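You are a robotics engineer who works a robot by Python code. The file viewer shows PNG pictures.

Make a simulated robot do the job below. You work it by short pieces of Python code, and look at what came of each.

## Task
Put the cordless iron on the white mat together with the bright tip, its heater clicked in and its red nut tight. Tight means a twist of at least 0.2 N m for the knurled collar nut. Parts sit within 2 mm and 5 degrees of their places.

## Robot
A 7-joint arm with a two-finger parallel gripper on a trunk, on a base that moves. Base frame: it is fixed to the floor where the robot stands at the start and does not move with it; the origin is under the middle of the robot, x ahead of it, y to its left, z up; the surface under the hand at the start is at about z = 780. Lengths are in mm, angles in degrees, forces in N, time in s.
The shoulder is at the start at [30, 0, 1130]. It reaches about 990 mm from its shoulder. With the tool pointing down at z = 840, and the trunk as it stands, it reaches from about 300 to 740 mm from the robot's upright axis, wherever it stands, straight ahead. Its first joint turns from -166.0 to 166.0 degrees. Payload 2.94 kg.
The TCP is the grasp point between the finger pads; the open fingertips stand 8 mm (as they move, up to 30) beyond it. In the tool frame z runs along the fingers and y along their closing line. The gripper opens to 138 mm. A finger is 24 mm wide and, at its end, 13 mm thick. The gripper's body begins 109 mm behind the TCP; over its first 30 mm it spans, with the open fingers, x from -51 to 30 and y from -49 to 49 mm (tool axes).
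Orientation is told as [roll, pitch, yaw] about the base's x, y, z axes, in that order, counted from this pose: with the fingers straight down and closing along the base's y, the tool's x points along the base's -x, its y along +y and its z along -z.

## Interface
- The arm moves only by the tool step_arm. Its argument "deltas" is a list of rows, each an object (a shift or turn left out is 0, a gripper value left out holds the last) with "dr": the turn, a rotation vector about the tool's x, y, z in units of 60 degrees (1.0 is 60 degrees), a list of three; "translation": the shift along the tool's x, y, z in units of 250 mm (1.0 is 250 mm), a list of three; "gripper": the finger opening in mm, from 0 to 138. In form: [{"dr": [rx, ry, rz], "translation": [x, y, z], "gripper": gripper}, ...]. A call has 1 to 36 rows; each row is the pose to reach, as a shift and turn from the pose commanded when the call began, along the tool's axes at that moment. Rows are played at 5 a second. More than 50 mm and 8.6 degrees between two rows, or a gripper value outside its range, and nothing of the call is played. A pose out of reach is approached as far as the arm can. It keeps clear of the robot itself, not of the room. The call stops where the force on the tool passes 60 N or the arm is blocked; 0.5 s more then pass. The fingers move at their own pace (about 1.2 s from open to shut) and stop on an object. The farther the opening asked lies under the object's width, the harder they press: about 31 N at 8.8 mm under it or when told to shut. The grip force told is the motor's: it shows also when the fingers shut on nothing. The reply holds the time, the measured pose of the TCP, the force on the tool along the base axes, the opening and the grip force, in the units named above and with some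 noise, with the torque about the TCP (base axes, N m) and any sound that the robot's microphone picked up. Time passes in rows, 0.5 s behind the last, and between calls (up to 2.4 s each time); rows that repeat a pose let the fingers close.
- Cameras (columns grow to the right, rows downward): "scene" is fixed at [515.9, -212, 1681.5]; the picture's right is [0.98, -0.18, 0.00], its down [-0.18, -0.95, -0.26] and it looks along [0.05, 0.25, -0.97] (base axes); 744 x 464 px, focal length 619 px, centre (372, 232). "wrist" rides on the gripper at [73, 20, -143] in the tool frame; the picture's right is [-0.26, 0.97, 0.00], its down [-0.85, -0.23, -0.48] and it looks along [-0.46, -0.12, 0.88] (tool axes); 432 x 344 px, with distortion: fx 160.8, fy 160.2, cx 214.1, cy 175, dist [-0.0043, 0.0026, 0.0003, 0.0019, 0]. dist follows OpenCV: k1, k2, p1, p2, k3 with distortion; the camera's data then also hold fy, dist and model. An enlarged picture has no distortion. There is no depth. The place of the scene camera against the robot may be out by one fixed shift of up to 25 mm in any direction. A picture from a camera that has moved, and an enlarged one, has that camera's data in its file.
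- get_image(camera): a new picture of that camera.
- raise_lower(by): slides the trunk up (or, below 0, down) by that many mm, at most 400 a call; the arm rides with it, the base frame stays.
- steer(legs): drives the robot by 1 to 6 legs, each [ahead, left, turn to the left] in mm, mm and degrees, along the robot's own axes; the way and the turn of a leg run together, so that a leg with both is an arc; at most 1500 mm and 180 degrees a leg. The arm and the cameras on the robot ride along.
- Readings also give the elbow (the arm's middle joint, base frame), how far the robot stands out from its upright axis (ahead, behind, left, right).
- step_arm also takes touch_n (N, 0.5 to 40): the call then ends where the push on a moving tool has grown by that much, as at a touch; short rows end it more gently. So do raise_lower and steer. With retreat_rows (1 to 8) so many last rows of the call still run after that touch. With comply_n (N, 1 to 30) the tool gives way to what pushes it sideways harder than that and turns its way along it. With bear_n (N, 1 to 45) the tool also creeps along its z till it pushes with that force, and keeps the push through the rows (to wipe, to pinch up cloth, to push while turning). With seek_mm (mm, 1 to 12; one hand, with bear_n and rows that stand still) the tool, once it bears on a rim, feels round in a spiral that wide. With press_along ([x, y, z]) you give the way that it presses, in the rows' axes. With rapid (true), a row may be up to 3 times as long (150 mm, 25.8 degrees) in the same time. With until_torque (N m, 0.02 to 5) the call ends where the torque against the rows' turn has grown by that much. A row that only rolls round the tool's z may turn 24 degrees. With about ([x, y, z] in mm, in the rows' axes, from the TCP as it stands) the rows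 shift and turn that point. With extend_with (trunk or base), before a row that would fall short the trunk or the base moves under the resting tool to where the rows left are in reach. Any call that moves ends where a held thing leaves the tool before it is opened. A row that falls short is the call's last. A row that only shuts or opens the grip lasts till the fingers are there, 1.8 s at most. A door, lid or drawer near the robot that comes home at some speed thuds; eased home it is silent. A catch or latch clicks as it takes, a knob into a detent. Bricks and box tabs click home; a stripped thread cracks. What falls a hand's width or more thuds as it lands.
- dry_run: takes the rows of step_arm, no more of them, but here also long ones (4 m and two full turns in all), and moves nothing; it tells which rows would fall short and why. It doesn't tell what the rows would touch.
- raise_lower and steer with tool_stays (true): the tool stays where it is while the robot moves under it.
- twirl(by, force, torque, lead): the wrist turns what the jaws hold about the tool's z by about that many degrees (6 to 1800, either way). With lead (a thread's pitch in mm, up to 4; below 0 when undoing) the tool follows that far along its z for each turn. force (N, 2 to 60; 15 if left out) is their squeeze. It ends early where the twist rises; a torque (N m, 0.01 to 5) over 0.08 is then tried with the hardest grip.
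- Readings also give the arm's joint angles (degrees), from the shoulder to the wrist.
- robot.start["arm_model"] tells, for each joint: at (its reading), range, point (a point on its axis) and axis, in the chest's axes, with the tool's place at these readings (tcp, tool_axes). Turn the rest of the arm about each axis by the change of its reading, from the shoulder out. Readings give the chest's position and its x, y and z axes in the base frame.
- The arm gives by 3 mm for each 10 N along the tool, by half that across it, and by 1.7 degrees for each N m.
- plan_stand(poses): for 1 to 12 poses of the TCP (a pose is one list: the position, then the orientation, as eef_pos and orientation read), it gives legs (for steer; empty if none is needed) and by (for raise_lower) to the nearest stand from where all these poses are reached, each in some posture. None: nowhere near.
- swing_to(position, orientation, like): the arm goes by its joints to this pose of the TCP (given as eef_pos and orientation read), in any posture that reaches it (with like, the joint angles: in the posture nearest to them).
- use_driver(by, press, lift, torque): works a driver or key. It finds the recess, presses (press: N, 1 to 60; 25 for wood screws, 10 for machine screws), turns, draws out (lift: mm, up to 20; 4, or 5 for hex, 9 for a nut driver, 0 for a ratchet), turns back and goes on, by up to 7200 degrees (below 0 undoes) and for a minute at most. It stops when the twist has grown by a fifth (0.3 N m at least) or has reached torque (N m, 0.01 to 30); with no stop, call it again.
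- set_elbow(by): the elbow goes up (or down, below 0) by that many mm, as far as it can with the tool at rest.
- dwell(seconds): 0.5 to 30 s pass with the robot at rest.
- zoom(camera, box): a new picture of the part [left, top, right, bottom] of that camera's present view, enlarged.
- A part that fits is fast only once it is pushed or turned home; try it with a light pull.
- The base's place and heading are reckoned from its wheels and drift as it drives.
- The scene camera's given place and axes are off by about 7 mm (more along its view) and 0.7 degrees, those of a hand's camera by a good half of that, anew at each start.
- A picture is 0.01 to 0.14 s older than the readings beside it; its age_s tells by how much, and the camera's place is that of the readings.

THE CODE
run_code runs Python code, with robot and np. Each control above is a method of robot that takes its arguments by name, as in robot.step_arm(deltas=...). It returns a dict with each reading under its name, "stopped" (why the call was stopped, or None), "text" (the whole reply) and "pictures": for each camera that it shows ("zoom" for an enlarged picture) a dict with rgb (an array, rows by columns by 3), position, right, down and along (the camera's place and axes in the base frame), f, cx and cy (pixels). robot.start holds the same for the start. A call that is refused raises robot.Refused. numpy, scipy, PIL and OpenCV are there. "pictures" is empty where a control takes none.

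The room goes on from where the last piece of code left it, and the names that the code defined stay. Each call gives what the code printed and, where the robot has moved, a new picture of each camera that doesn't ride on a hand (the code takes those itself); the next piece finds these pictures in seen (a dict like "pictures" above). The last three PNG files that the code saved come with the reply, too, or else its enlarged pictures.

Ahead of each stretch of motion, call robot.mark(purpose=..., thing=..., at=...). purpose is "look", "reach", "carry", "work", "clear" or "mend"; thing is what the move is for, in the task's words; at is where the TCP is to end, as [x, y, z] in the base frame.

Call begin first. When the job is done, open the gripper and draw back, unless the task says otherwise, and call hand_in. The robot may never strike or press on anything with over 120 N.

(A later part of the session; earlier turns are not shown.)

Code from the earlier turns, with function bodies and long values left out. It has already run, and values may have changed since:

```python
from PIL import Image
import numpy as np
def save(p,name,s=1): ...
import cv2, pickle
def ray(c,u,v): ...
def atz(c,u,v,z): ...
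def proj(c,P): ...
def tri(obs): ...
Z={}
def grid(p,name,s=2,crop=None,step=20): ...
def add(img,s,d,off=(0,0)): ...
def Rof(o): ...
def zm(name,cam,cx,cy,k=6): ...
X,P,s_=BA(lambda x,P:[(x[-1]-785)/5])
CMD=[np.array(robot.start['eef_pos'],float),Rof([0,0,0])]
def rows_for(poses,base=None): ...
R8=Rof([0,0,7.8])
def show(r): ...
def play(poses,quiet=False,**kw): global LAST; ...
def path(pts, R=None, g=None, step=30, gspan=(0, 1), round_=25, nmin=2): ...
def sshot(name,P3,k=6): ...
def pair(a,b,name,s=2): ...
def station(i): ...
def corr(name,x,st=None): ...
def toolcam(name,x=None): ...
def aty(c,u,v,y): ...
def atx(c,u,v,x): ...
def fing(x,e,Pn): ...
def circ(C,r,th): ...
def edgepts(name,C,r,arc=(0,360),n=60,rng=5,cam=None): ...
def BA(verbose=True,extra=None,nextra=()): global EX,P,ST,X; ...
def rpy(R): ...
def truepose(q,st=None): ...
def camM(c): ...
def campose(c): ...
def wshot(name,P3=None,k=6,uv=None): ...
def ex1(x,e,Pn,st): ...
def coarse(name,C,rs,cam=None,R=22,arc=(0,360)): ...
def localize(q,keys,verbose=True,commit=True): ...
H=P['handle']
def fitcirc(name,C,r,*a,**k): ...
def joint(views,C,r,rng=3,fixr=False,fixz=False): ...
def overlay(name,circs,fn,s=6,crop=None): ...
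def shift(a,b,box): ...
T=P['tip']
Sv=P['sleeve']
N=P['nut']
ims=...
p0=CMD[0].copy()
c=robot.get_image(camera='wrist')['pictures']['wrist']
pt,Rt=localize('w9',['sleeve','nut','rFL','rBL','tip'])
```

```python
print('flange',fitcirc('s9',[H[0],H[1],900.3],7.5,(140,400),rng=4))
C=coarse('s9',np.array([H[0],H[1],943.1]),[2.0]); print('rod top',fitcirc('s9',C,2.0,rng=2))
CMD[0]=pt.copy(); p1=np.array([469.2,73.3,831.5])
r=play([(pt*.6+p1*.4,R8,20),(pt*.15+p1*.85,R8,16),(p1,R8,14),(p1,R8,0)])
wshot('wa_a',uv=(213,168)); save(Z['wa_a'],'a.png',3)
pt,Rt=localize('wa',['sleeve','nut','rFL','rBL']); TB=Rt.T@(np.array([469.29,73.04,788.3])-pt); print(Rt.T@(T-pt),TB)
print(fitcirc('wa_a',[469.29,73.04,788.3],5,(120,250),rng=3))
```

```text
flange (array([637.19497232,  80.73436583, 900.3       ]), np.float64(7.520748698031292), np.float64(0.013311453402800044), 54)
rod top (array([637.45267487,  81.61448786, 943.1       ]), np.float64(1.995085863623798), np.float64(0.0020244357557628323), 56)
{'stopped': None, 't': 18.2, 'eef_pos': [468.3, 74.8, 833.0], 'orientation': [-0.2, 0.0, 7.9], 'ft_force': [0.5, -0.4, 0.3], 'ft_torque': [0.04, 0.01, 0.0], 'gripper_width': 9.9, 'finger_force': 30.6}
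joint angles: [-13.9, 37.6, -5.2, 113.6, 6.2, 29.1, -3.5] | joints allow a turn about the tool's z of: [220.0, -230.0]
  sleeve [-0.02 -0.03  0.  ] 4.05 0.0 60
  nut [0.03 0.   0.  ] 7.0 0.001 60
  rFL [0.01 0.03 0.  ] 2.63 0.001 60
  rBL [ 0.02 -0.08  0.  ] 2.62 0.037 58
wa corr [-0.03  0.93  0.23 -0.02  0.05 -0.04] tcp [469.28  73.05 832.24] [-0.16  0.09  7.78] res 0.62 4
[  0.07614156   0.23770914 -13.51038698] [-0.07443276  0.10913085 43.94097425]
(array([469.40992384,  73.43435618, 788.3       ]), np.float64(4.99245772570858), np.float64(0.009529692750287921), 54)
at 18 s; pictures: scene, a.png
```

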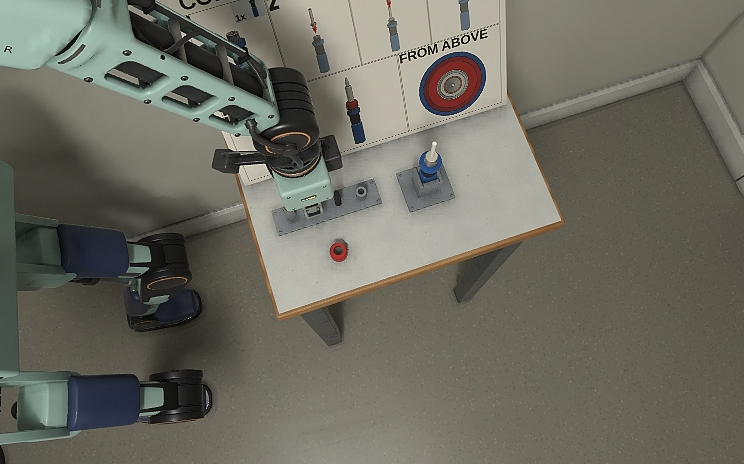

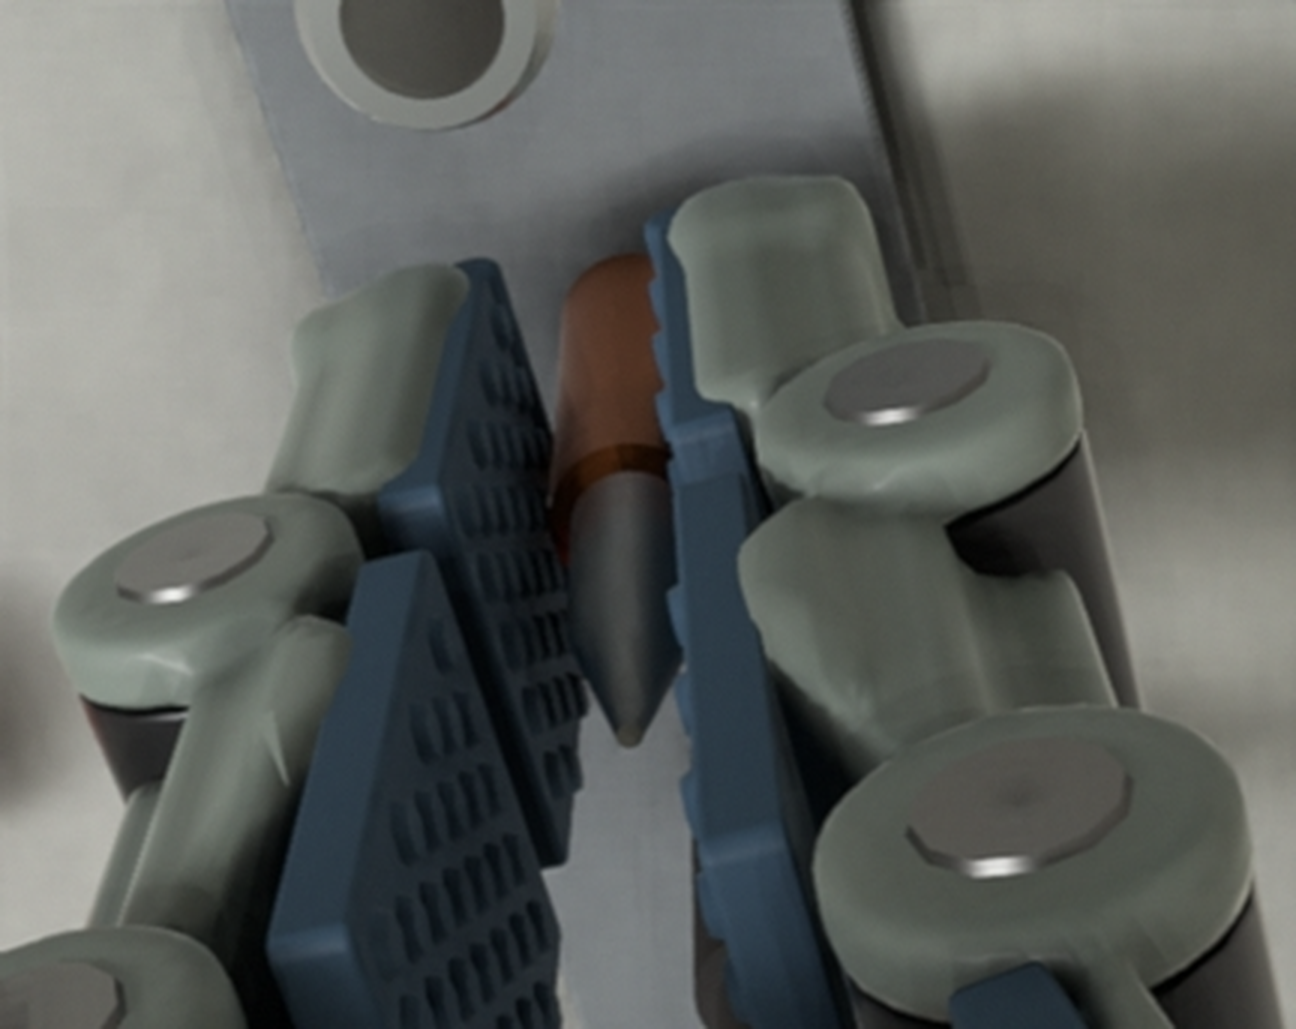

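```python
def liftpath(p0,pts,lead=(3,10,20),**k):
    rows=[(p0+[0,0,d],R8,None) for d in lead]
    keep=CMD[0].copy(); CMD[0]=rows[-1][0]; rest=path(pts,**k)[1:]; CMD[0]=keep
    return rows+rest
TB=Rt.T@(np.array([469.41,73.43,788.3])-pt)
CMD[0]=pt.copy(); p0=pt.copy()
robot.mark(purpose='carry',thing='bright tip',at=[637.5,81.4,957])
r=play(liftpath(p0,[p0+[0,0,95],[575,78,1012],[637.5,81.4,1012],[637.5,81.4,997]],step=36,round_=40))
wshot('wb_a',uv=(213,160)); save(Z['wb_a'],'a.png',3)
pt,Rt=localize('wb',['nut','rFR','rBR','hFL','hBR'])
sshot('sb',[637.5,81.4,935]); grid(Z['sb'],'b.png',4,crop=(250,110,500,350))
print(pt+Rt@TB)
```

```text
{'stopped': None, 't': 21.5, 'eef_pos': [636.1, 82.9, 997.6], 'orientation': [-0.2, 0.0, 7.9], 'ft_force': [0.4, 0.1, -0.5], 'ft_torque': [0.0, -0.01, 0.01], 'gripper_width': 9.9, 'finger_force': 30.8}
joint angles: [-11.2, 44.1, -6.2, 67.4, 4.5, 68.8, -2.8] | joints allow a turn about the tool's z of: [200.0, -190.0]
  nut [ 0.01 -0.05  0.  ] 6.97 0.004 60
  rFR [-0.01 -0.01  0.  ] 2.6 0.004 56
  rBR [0.07 0.11 0.  ] 2.56 0.003 51
  hFL [-0.09 -0.01  0.  ] 2.54 0.005 51
  hBR [-0.29  0.23  0.  ] 2.53 0.105 54
wb corr [ 0.61 -0.23 -0.39 -0.01 -0.04  0.01] tcp [637.53  82.04 997.33] [-0.23  0.16  7.86] res 0.67 4
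[637.61202931  82.35473574 953.38967994]
at 21 s; pictures: scene, a.png, b.png
```

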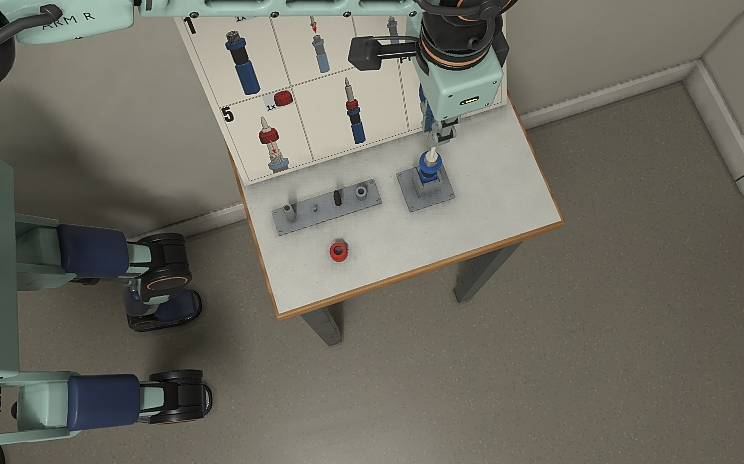

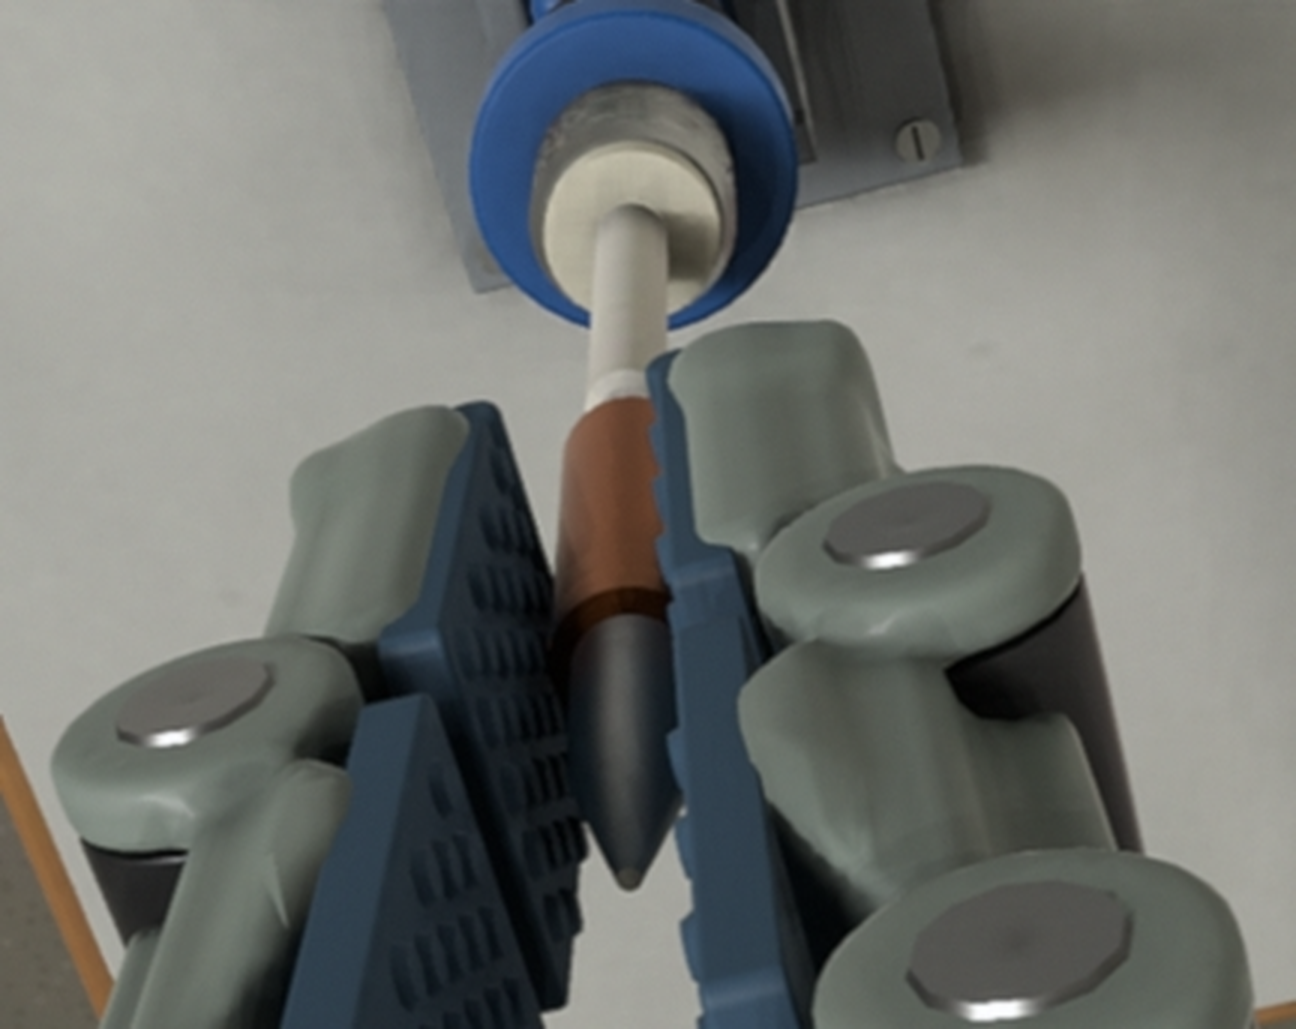

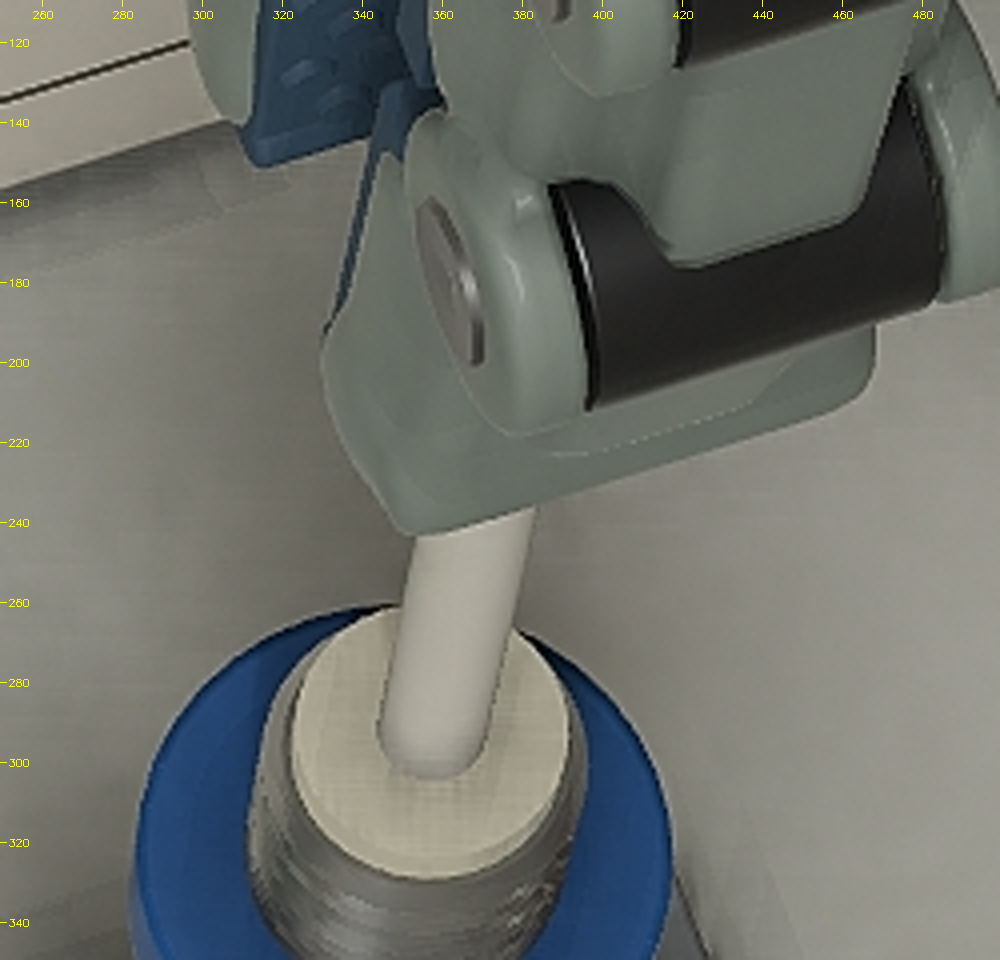

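```python
B=pt+Rt@TB
Cb=fitcirc('wb_a',B,5,(125,250),rng=3); print('tip mouth',Cb)
F=joint([('wb_a',(60,300)),('s9',(140,400))],[637.3,81,900.3],7.5,rng=4); print('flange',F)
Rd=joint([('wb_a',(130,260)),('s9',(170,350))],[637.4,81.5,941.8],3,rng=3,fixr=True); print('rod',Rd)
overlay('wb_a',[(Cb[0],5),(F[0],7.5),(Rd[0],3)],'a.png',7,(160,30,260,170));
```

```text
tip mouth (array([637.52844654,  82.3739773 , 953.38967994]), np.float64(4.872736588373436), np.float64(0.003553770134513634), 51)
flange (array([637.57606646,  81.40509064, 898.78039556]), np.float64(7.580881154813199), np.float64(0.06462971596345124))
rod (array([637.63631482,  81.62622902, 942.26680925]), np.float64(3.0), np.float64(0.06859061117568421))
at 21 s; pictures: a.png
```

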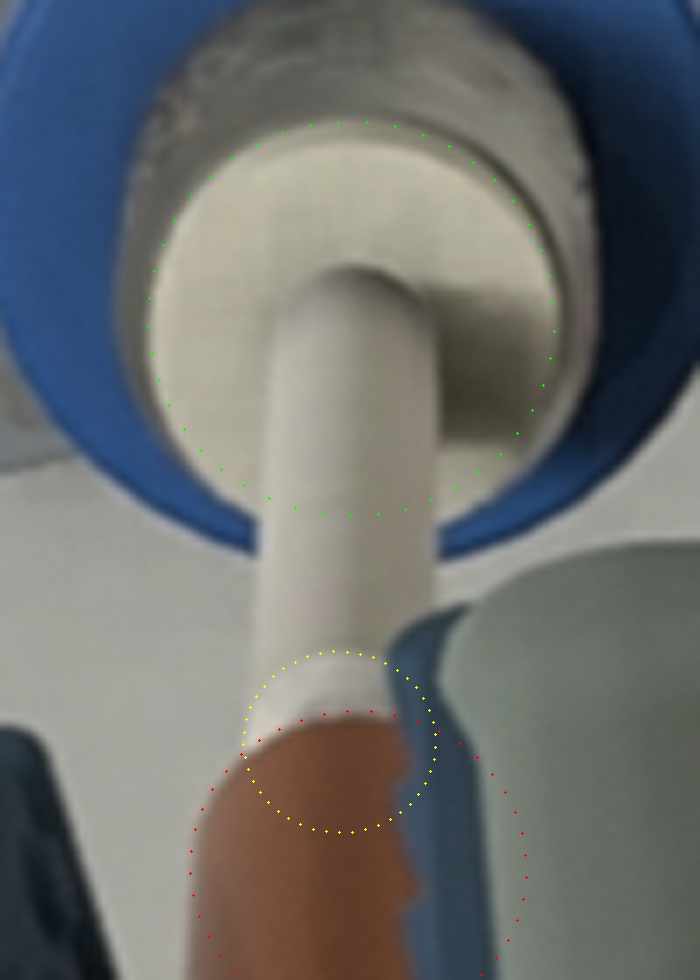

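```python
CMD[0]=pt.copy(); p0=pt+[.2,-.65,0]
robot.mark(purpose='work',thing='bright tip',at=[637.6,81.4,955])
r=play([(p0-[0,0,d],R8,None) for d in(3,7,10,13,16,20,24,28,32,35,38,40.5,43,45,47,49)],touch_n=3)
wshot('wc_a',uv=(213,160)); save(Z['wc_a'],'a.png',2.5)
pt,Rt=localize('wc',['nut','rFR','rBR','hFL'],verbose=False); print(pt,rpy(Rt),'mouth',pt+Rt@TB)
```

```text
{'stopped': "stopped in row 13: the force on the tool changed by as much as was asked; the commanded pose now lies on the row's line, as far along as the tool got", 't': 24.6, 'eef_pos': [636.8, 80.3, 958.4], 'orientation': [-0.2, 0.0, 7.9], 'ft_force': [-0.8, 0.4, 0.8], 'ft_torque': [0.02, -0.04, -0.02], 'gripper_width': 9.9, 'finger_force': 30.9}
joint angles: [-11.1, 46.4, -6.0, 69.9, 4.6, 64.0, -3.0] | joints allow a turn about the tool's z of: [200.0, -190.0] | stopped in row 13: the force on the tool changed by as much as was asked; the commanded pose now lies on the row's line, as far along as the tool got
[637.20187515  80.72569752 958.639355  ] [-0.20473972  0.05746392  7.8418576 ] mouth [637.35809513  81.07252111 914.69804102]
at 25 s; pictures: scene, a.png
```

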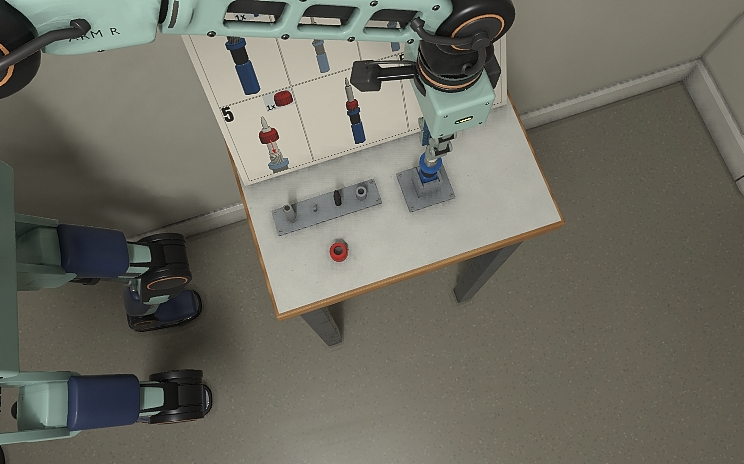

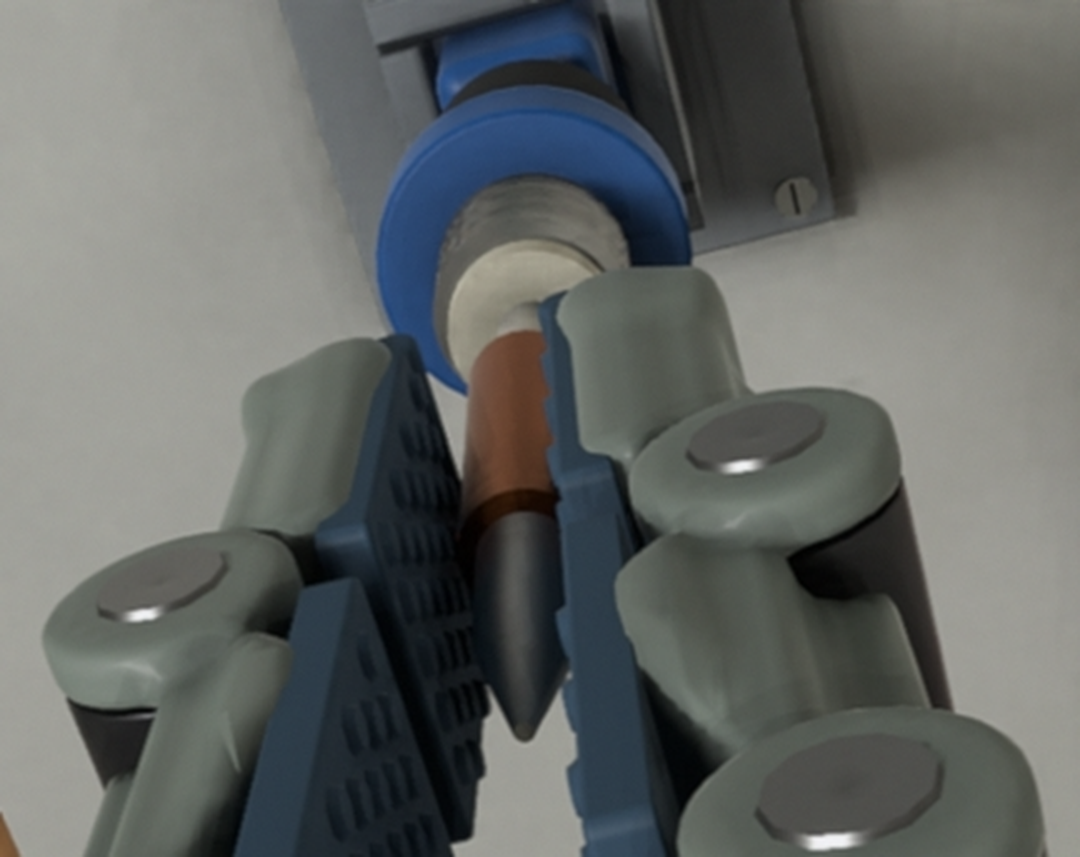

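```python
CMD[0]=pt.copy(); p0=pt.copy()
r=play([(p0+[.15,.3,-d],R8,None) for d in(1.5,3,3.6)])
wshot('wd_a',uv=(213,160)); print(shift('wc_a','wd_a',(150,35,275,95)))
pt,Rt=localize('wd',['nut','rFR','rBR','hFL'],verbose=False); print(pt,rpy(Rt),'mouth',pt+Rt@TB); save(Z['wd_a'],'a.png',2)
```

```text
{'stopped': None, 't': 25.6, 'eef_pos': [637.6, 80.5, 958.5], 'orientation': [-0.1, 0.0, 7.9], 'ft_force': [-0.4, 0.7, 8.2], 'ft_torque': [0.0, 0.07, -0.06], 'gripper_width': 9.9, 'finger_force': 31.2}
joint angles: [-11.0, 46.6, -5.9, 69.6, 4.6, 64.0, -3.0] | joints allow a turn about the tool's z of: [200.0, -190.0]
[-0.48 -1.01]
[637.86633443  80.67008763 958.52668697] [-0.16331887 -0.02713244  7.85533507] mouth [638.08240078  81.0572832  914.58596371]
at 26 s; pictures: scene, a.png
```

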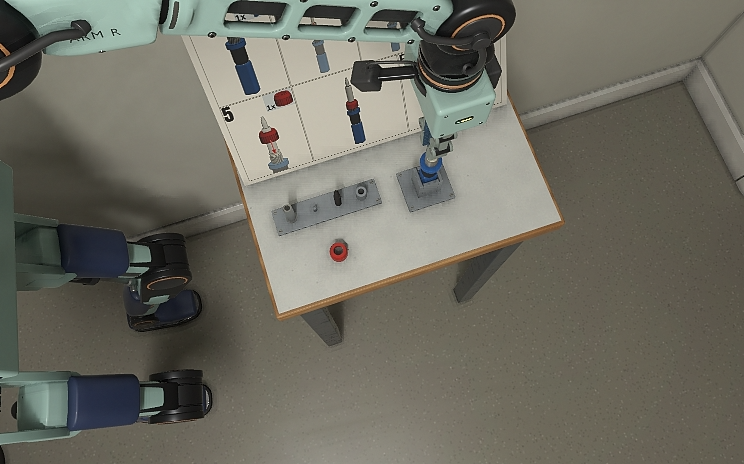

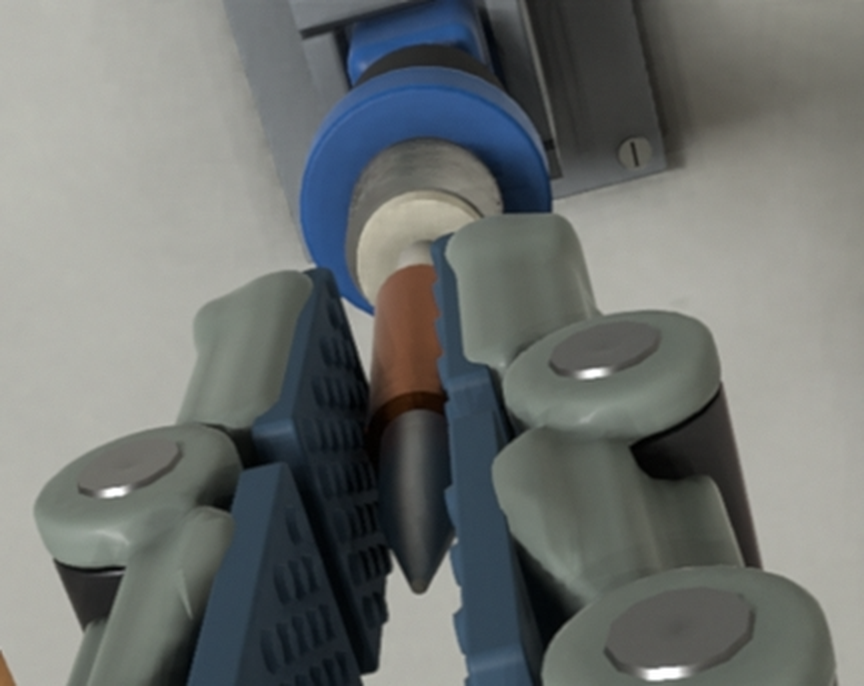

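```python
robot.mark(purpose='clear',thing='bright tip',at=[637.4,81,1015])
r=play([(p0+[.1,.3,-.5],R8,None),(p0+[.1,.3,-.5],R8,26)],quiet=True)
p0=p0+[.1,.3,0]; CMD[0]=p0.copy()
robot.mark(purpose='reach',thing='sleeve',at=[433.5,68.2,838])
r=play(path([p0+[0,0,66],[560,77,1012],[433.5,68.2,915],[433.5,68.2,851]],g=27,step=40,round_=30))
wshot('we_a',uv=(213,168)); save(Z['we_a'],'a.png',2.5)
pt,Rt=localize('we',['sleeve','nut','rFL','rBL']); print(Rt.T@(Sv-pt))
sshot('se',[637.5,81.4,935]); save(Z['se'],'b.png',1.5)
```

```text
{'stopped': None, 't': 29.5, 'eef_pos': [433.0, 68.8, 850.6], 'orientation': [-0.1, 0.0, 7.9], 'ft_force': [0.3, 0.4, 0.3], 'ft_torque': [0.0, -0.03, 0.02], 'gripper_width': 26.1, 'finger_force': 0.0}
joint angles: [-13.3, 31.9, -4.1, 121.0, 4.6, 27.2, -2.1] | joints allow a turn about the tool's z of: [230.0, -230.0]
  sleeve [0.02 0.   0.  ] 4.09 0.002 51
  nut [-1.52 -3.78  0.  ] 7.82 0.046 5
  rFL [-0.04 -0.02  0.  ] 2.63 0.017 55
  rBL [-0.25  0.05  0.  ] 2.66 0.015 46
we corr [ 0.45  1.28 -1.34  0.   -0.04 -0.05] tcp [433.92  69.01 848.74] [-0.14  0.1   7.84] res 1.09 3
[ 0.51537559 -0.52714466 12.8580759 ]
at 30 s; pictures: scene, a.png, b.png
```

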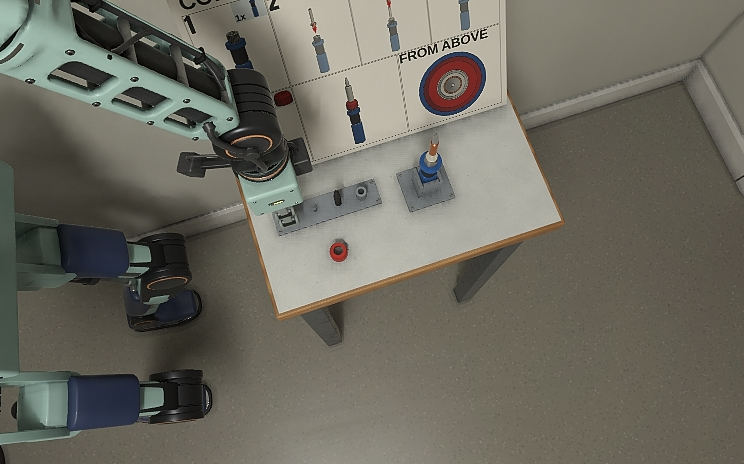

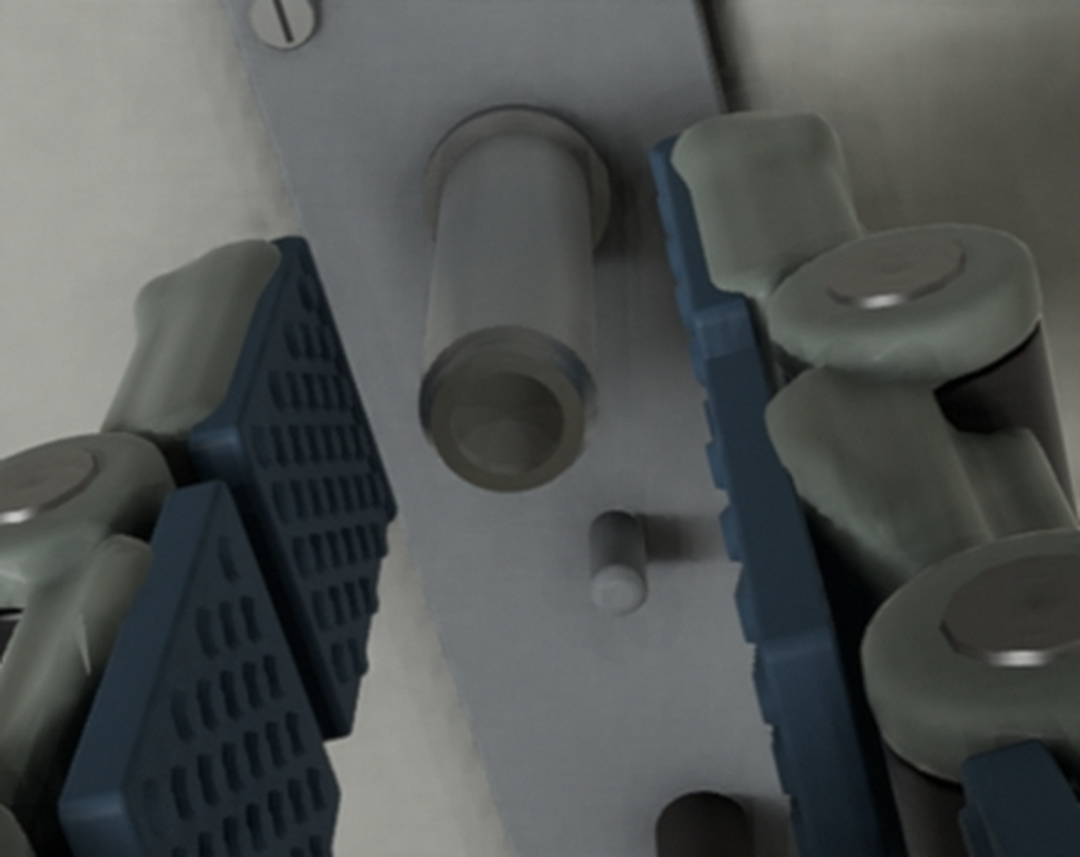

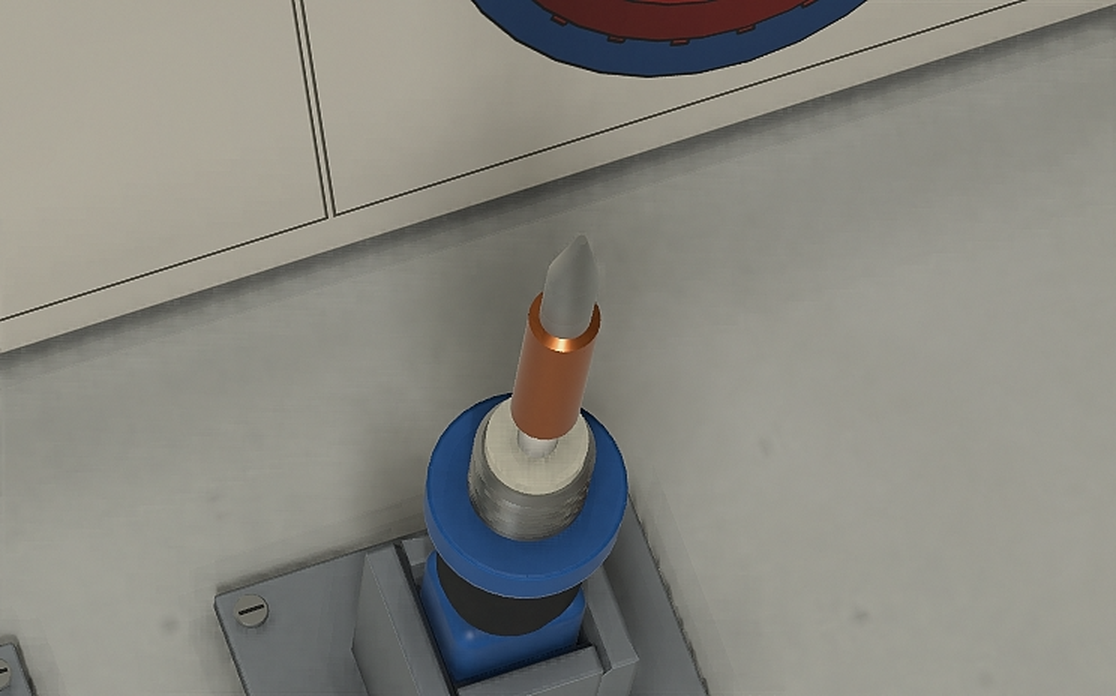

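```python
print('shoulder',fitcirc('se',[637.5,81.3,946.1],5,(170,340),rng=5)); print('mouth',fitcirc('se',[637.5,81.1,914.6],5,(180,330),rng=5))
print('sleeve foot',fitcirc('we_a',[Sv[0],Sv[1],788.3],8.75,(140,230),rng=3), fitcirc('we_a',[Sv[0],Sv[1],790.3],8.75,(80,280),rng=2))
CMD[0]=pt.copy(); p1=np.array([433.45,68.35,837.5])
r=play([(pt*.6+p1*.4,R8,22),(pt*.15+p1*.85,R8,19),(p1,R8,17),(p1,R8,0)])
wshot('wf_a',uv=(213,168)); save(Z['wf_a'],'a.png',3)
pt,Rt=localize('wf',['sleeve','rFL','rBL']); print(Rt.T@(Sv-pt))
print(fitcirc('wf_a',[Sv[0],Sv[1],788.3],8.75,(140,230),rng=3,fixr=True))
```

```text
shoulder (array([637.39430082,  81.03108685, 946.1       ]), np.float64(4.967827450325596), np.float64(0.0025331587852917004), 60)
mouth (array([637.3853111 ,  80.84066702, 914.6       ]), np.float64(4.966898506585437), np.float64(0.0022103851071739733), 60)
sleeve foot (array([434.2035588 ,  68.41026249, 788.3       ]), np.float64(9.109788667785013), np.float64(0.05222749768370161), 60) (array([432.82371726,  68.26882837, 790.3       ]), np.float64(8.372587313160016), np.float64(0.0388490940128019), 52)
{'stopped': None, 't': 30.8, 'eef_pos': [433.0, 68.7, 838.4], 'orientation': [-0.1, 0.0, 7.9], 'ft_force': [0.1, -0.6, -0.5], 'ft_torque': [-0.01, 0.03, -0.01], 'gripper_width': 13.4, 'finger_force': 30.8}
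joint angles: [-12.9, 33.5, -3.9, 121.0, 4.7, 25.6, -2.4] | joints allow a turn about the tool's z of: [230.0, -230.0]
  sleeve [0.01 0.01 0.  ] 4.1 0.012 38
  rFL [-0.01 -0.03  0.  ] 2.6 0.044 55
  rBL [-0.23 -0.08  0.  ] 2.7 0.049 55
wf corr [ 0.2   0.69  0.05  0.   -0.   -0.  ] tcp [433.43  67.68 837.65] [-0.07  0.02  7.93] res 0.04 1
[-0.12486876  0.69299221  1.76266969]
(array([433.8311965 ,  68.39665447, 788.3       ]), 8.75, np.float64(0.0068965276964059186), 50)
at 31 s; pictures: scene, a.png
```

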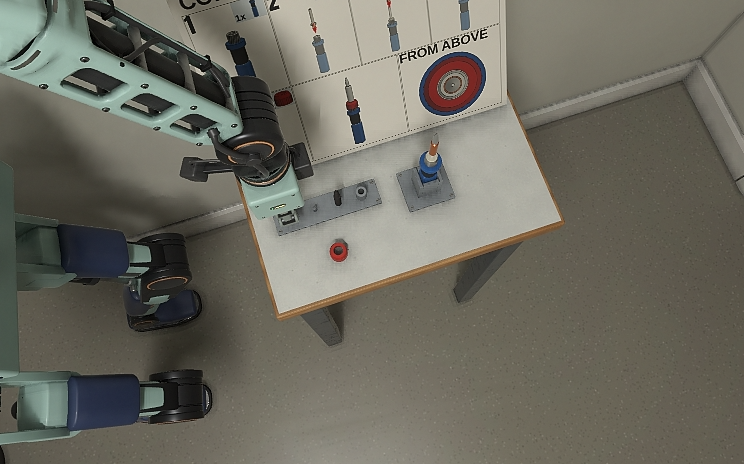

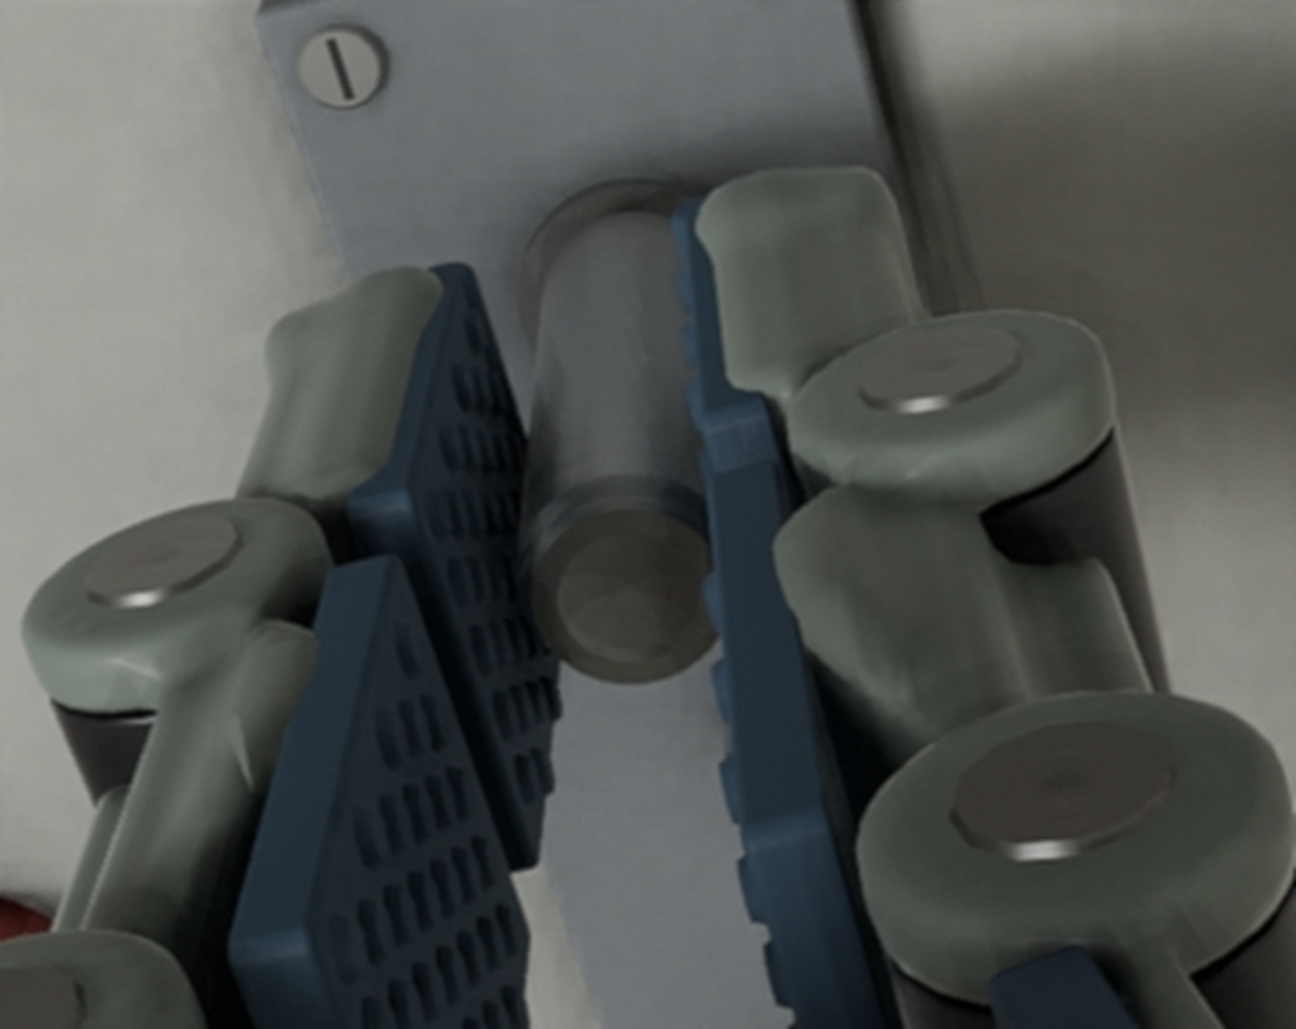

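```python
SB=np.array([-.2,.45,49.3])
CMD[0]=pt.copy(); p0=pt.copy()
rows=liftpath(p0,[p0+[0,0,100],[575,77,1040],[637.4,80.3,1040],[637.4,80.3,1022]],step=40,round_=40)
print(len(rows),robot.dry_run(deltas=rows_for(rows))['text'])
print(np.array([q[0] for q in rows])[-8:].round(1))
robot.mark(purpose='carry',thing='sleeve',at=[637.4,80.6,950])
r=play(rows)
wshot('wg_a',uv=(213,160)); save(Z['wg_a'],'a.png',3)
pt,Rt=localize('wg',['nut','rFR','rBR','hFL'])
sshot('sg',[637.5,81.4,955]); grid(Z['sg'],'b.png',4,crop=(250,110,500,350))
print(pt+Rt@SB)
```

```text
15 every row is in reach
[[ 488.6   71.3  977.5]
 [ 518.6   73.3  999.2]
 [ 547.9   75.2 1020.3]
 [ 577.8   77.1 1035.2]
 [ 606.4   78.7 1040. ]
 [ 629.2   79.9 1037.8]
 [ 637.4   80.3 1027.4]
 [ 637.4   80.3 1022. ]]
{'stopped': None, 't': 34.3, 'eef_pos': [636.8, 80.4, 1024.3], 'orientation': [-0.1, -0.1, 7.9], 'ft_force': [0.3, -0.2, 0.1], 'ft_torque': [-0.01, -0.01, -0.01], 'gripper_width': 13.4, 'finger_force': 30.7}
joint angles: [-10.3, 42.6, -4.8, 65.5, 3.3, 71.9, -2.2] | joints allow a turn about the tool's z of: [190.0, -190.0]
  nut [ 0.04 -0.05  0.  ] 6.96 0.005 60
  rFR [-0.01  0.01  0.  ] 2.58 0.003 55
  rBR [-0.25  2.27  0.  ] 2.68 0.096 47
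  hFL [-0.03  0.06  0.  ] 2.51 0.003 52
wg corr [-0.69 -0.83  0.58 -0.04  0.02 -0.08] tcp [ 636.71   80.6  1024.11] [-0.14 -0.05  7.92] res 0.33 3
[636.90866787  80.96340079 974.81323868]
at 34 s; pictures: scene, a.png, b.png
```

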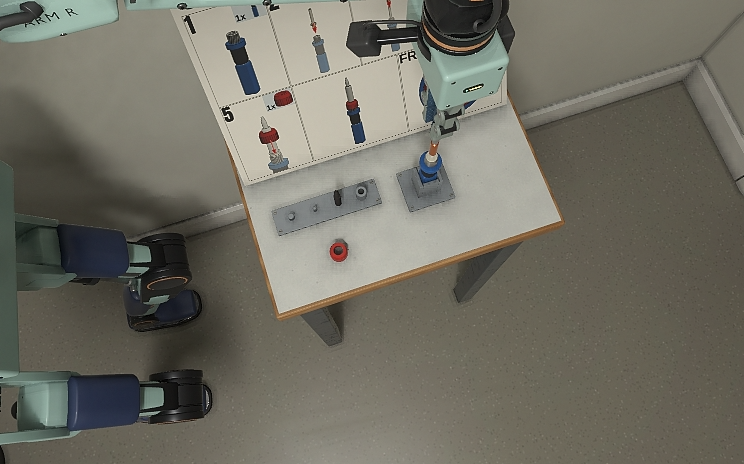

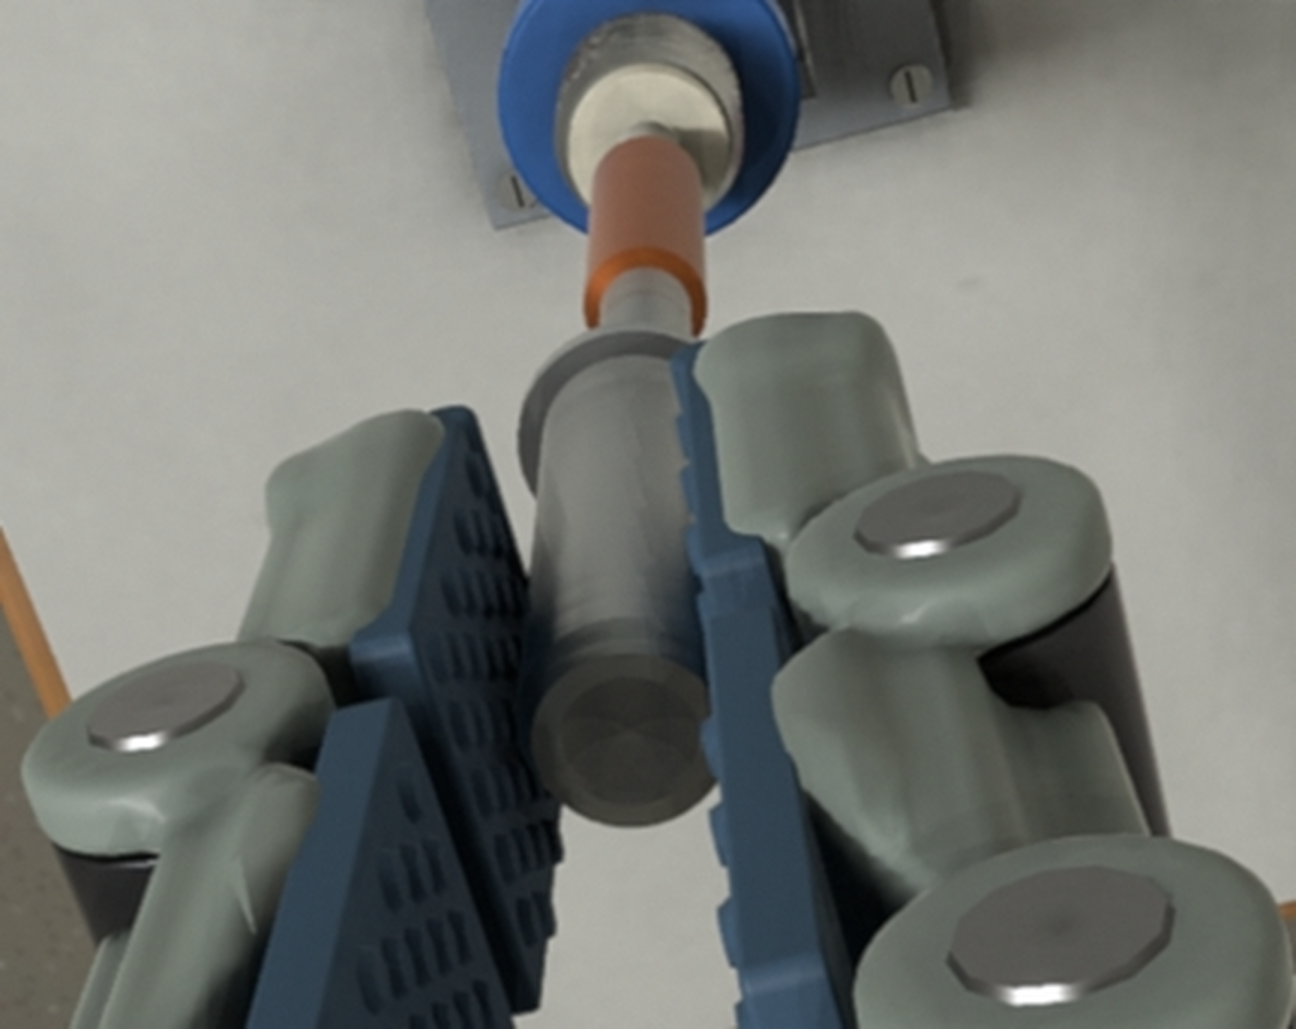

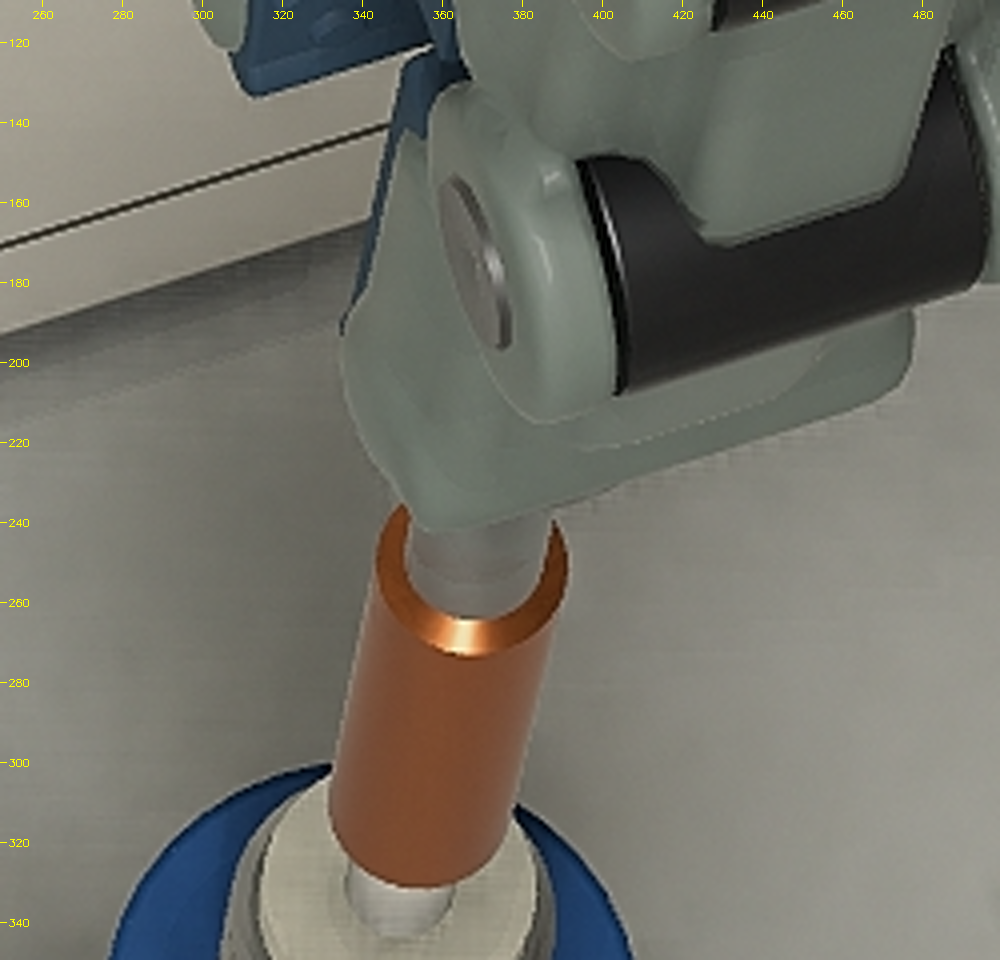

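```python
B=pt+Rt@SB
Sh=joint([('wg_a',(120,260)),('sg',(170,340))],[637.4,81.1,946.1],5,rng=3); print('shoulder',Sh)
Fo=fitcirc('wg_a',B,8.6,(150,250),rng=3); print('foot',Fo)
Ft=fitcirc('wg_a',B+[0,0,2],8.6,(150,280),rng=3); print('foot top',Ft)
Tp=fitcirc('wg_a',pt+Rt@np.array([-.1,.6,1.76]),5.6,(-90,90),rng=3); print('top',Tp)
overlay('wg_a',[(Sh[0],5),(Fo[0],Fo[1]),(Ft[0],Ft[1]),(Tp[0],Tp[1])],'a.png',5,(150,60,270,290));
```

```text
shoulder (array([637.62128561,  81.46039608, 945.01075357]), np.float64(4.957705805206933), np.float64(0.004118410336134026))
foot (array([639.61197163,  82.69073731, 974.81323868]), np.float64(11.040234836046702), np.float64(0.07207944484553508), 37)
foot top (array([636.67110872,  81.04618326, 976.81323868]), np.float64(8.210632919928083), np.float64(0.004836291111841362), 60)
top (array([ 636.69048001,   81.24704868, 1022.35263139]), np.float64(5.603741805008747), np.float64(0.003011854495338806), 54)
at 34 s; pictures: a.png
```

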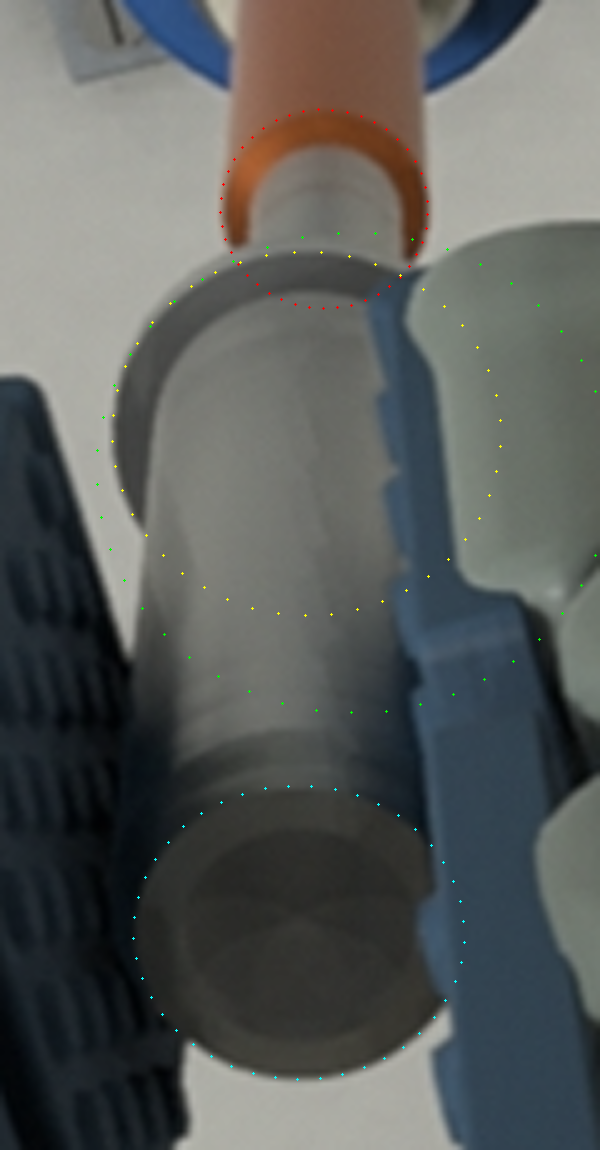

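```python
SB=Rt.T@(np.array([636.7,81.1,974.8])-pt)
CMD[0]=pt.copy(); p0=pt+[1.1,.6,0]
robot.mark(purpose='work',thing='sleeve',at=[637.6,81,950])
r=play([(p0-[0,0,d],R8,None) for d in(4,9,14,19,24,28,32,37,42,47,52,57,62,66,69,71.5,73.5,75.5,77.5,79)],touch_n=3)
wshot('wh_a',uv=(213,160)); save(Z['wh_a'],'a.png',3)
pt,Rt=localize('wh',['nut','rFR','rBR','hFL'],verbose=False); print(pt,rpy(Rt),'foot',pt+Rt@SB)
sshot('sh',[637.5,81.4,910]); grid(Z['sh'],'b.png',4,crop=(250,110,500,350))
```

```text
{'stopped': "stopped in row 18: the force on the tool changed by as much as was asked; the commanded pose now lies on the row's line, as far along as the tool got", 't': 38.5, 'eef_pos': [638.4, 80.0, 952.3], 'orientation': [-0.1, 0.0, 7.9], 'ft_force': [0.4, -0.2, 0.2], 'ft_torque': [0.03, 0.0, 0.03], 'gripper_width': 13.4, 'finger_force': 30.8}
joint angles: [-10.2, 46.8, -4.4, 70.1, 3.5, 63.2, -2.3] | joints allow a turn about the tool's z of: [200.0, -190.0] | stopped in row 18: the force on the tool changed by as much as was asked; the commanded pose now lies on the row's line, as far along as the tool got
[638.33025848  81.05010534 952.26701389] [-0.10228042  0.10400093  7.89020789] foot [638.18139649  81.56054952 902.95337943]
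at 38 s; pictures: scene, a.png, b.png
```

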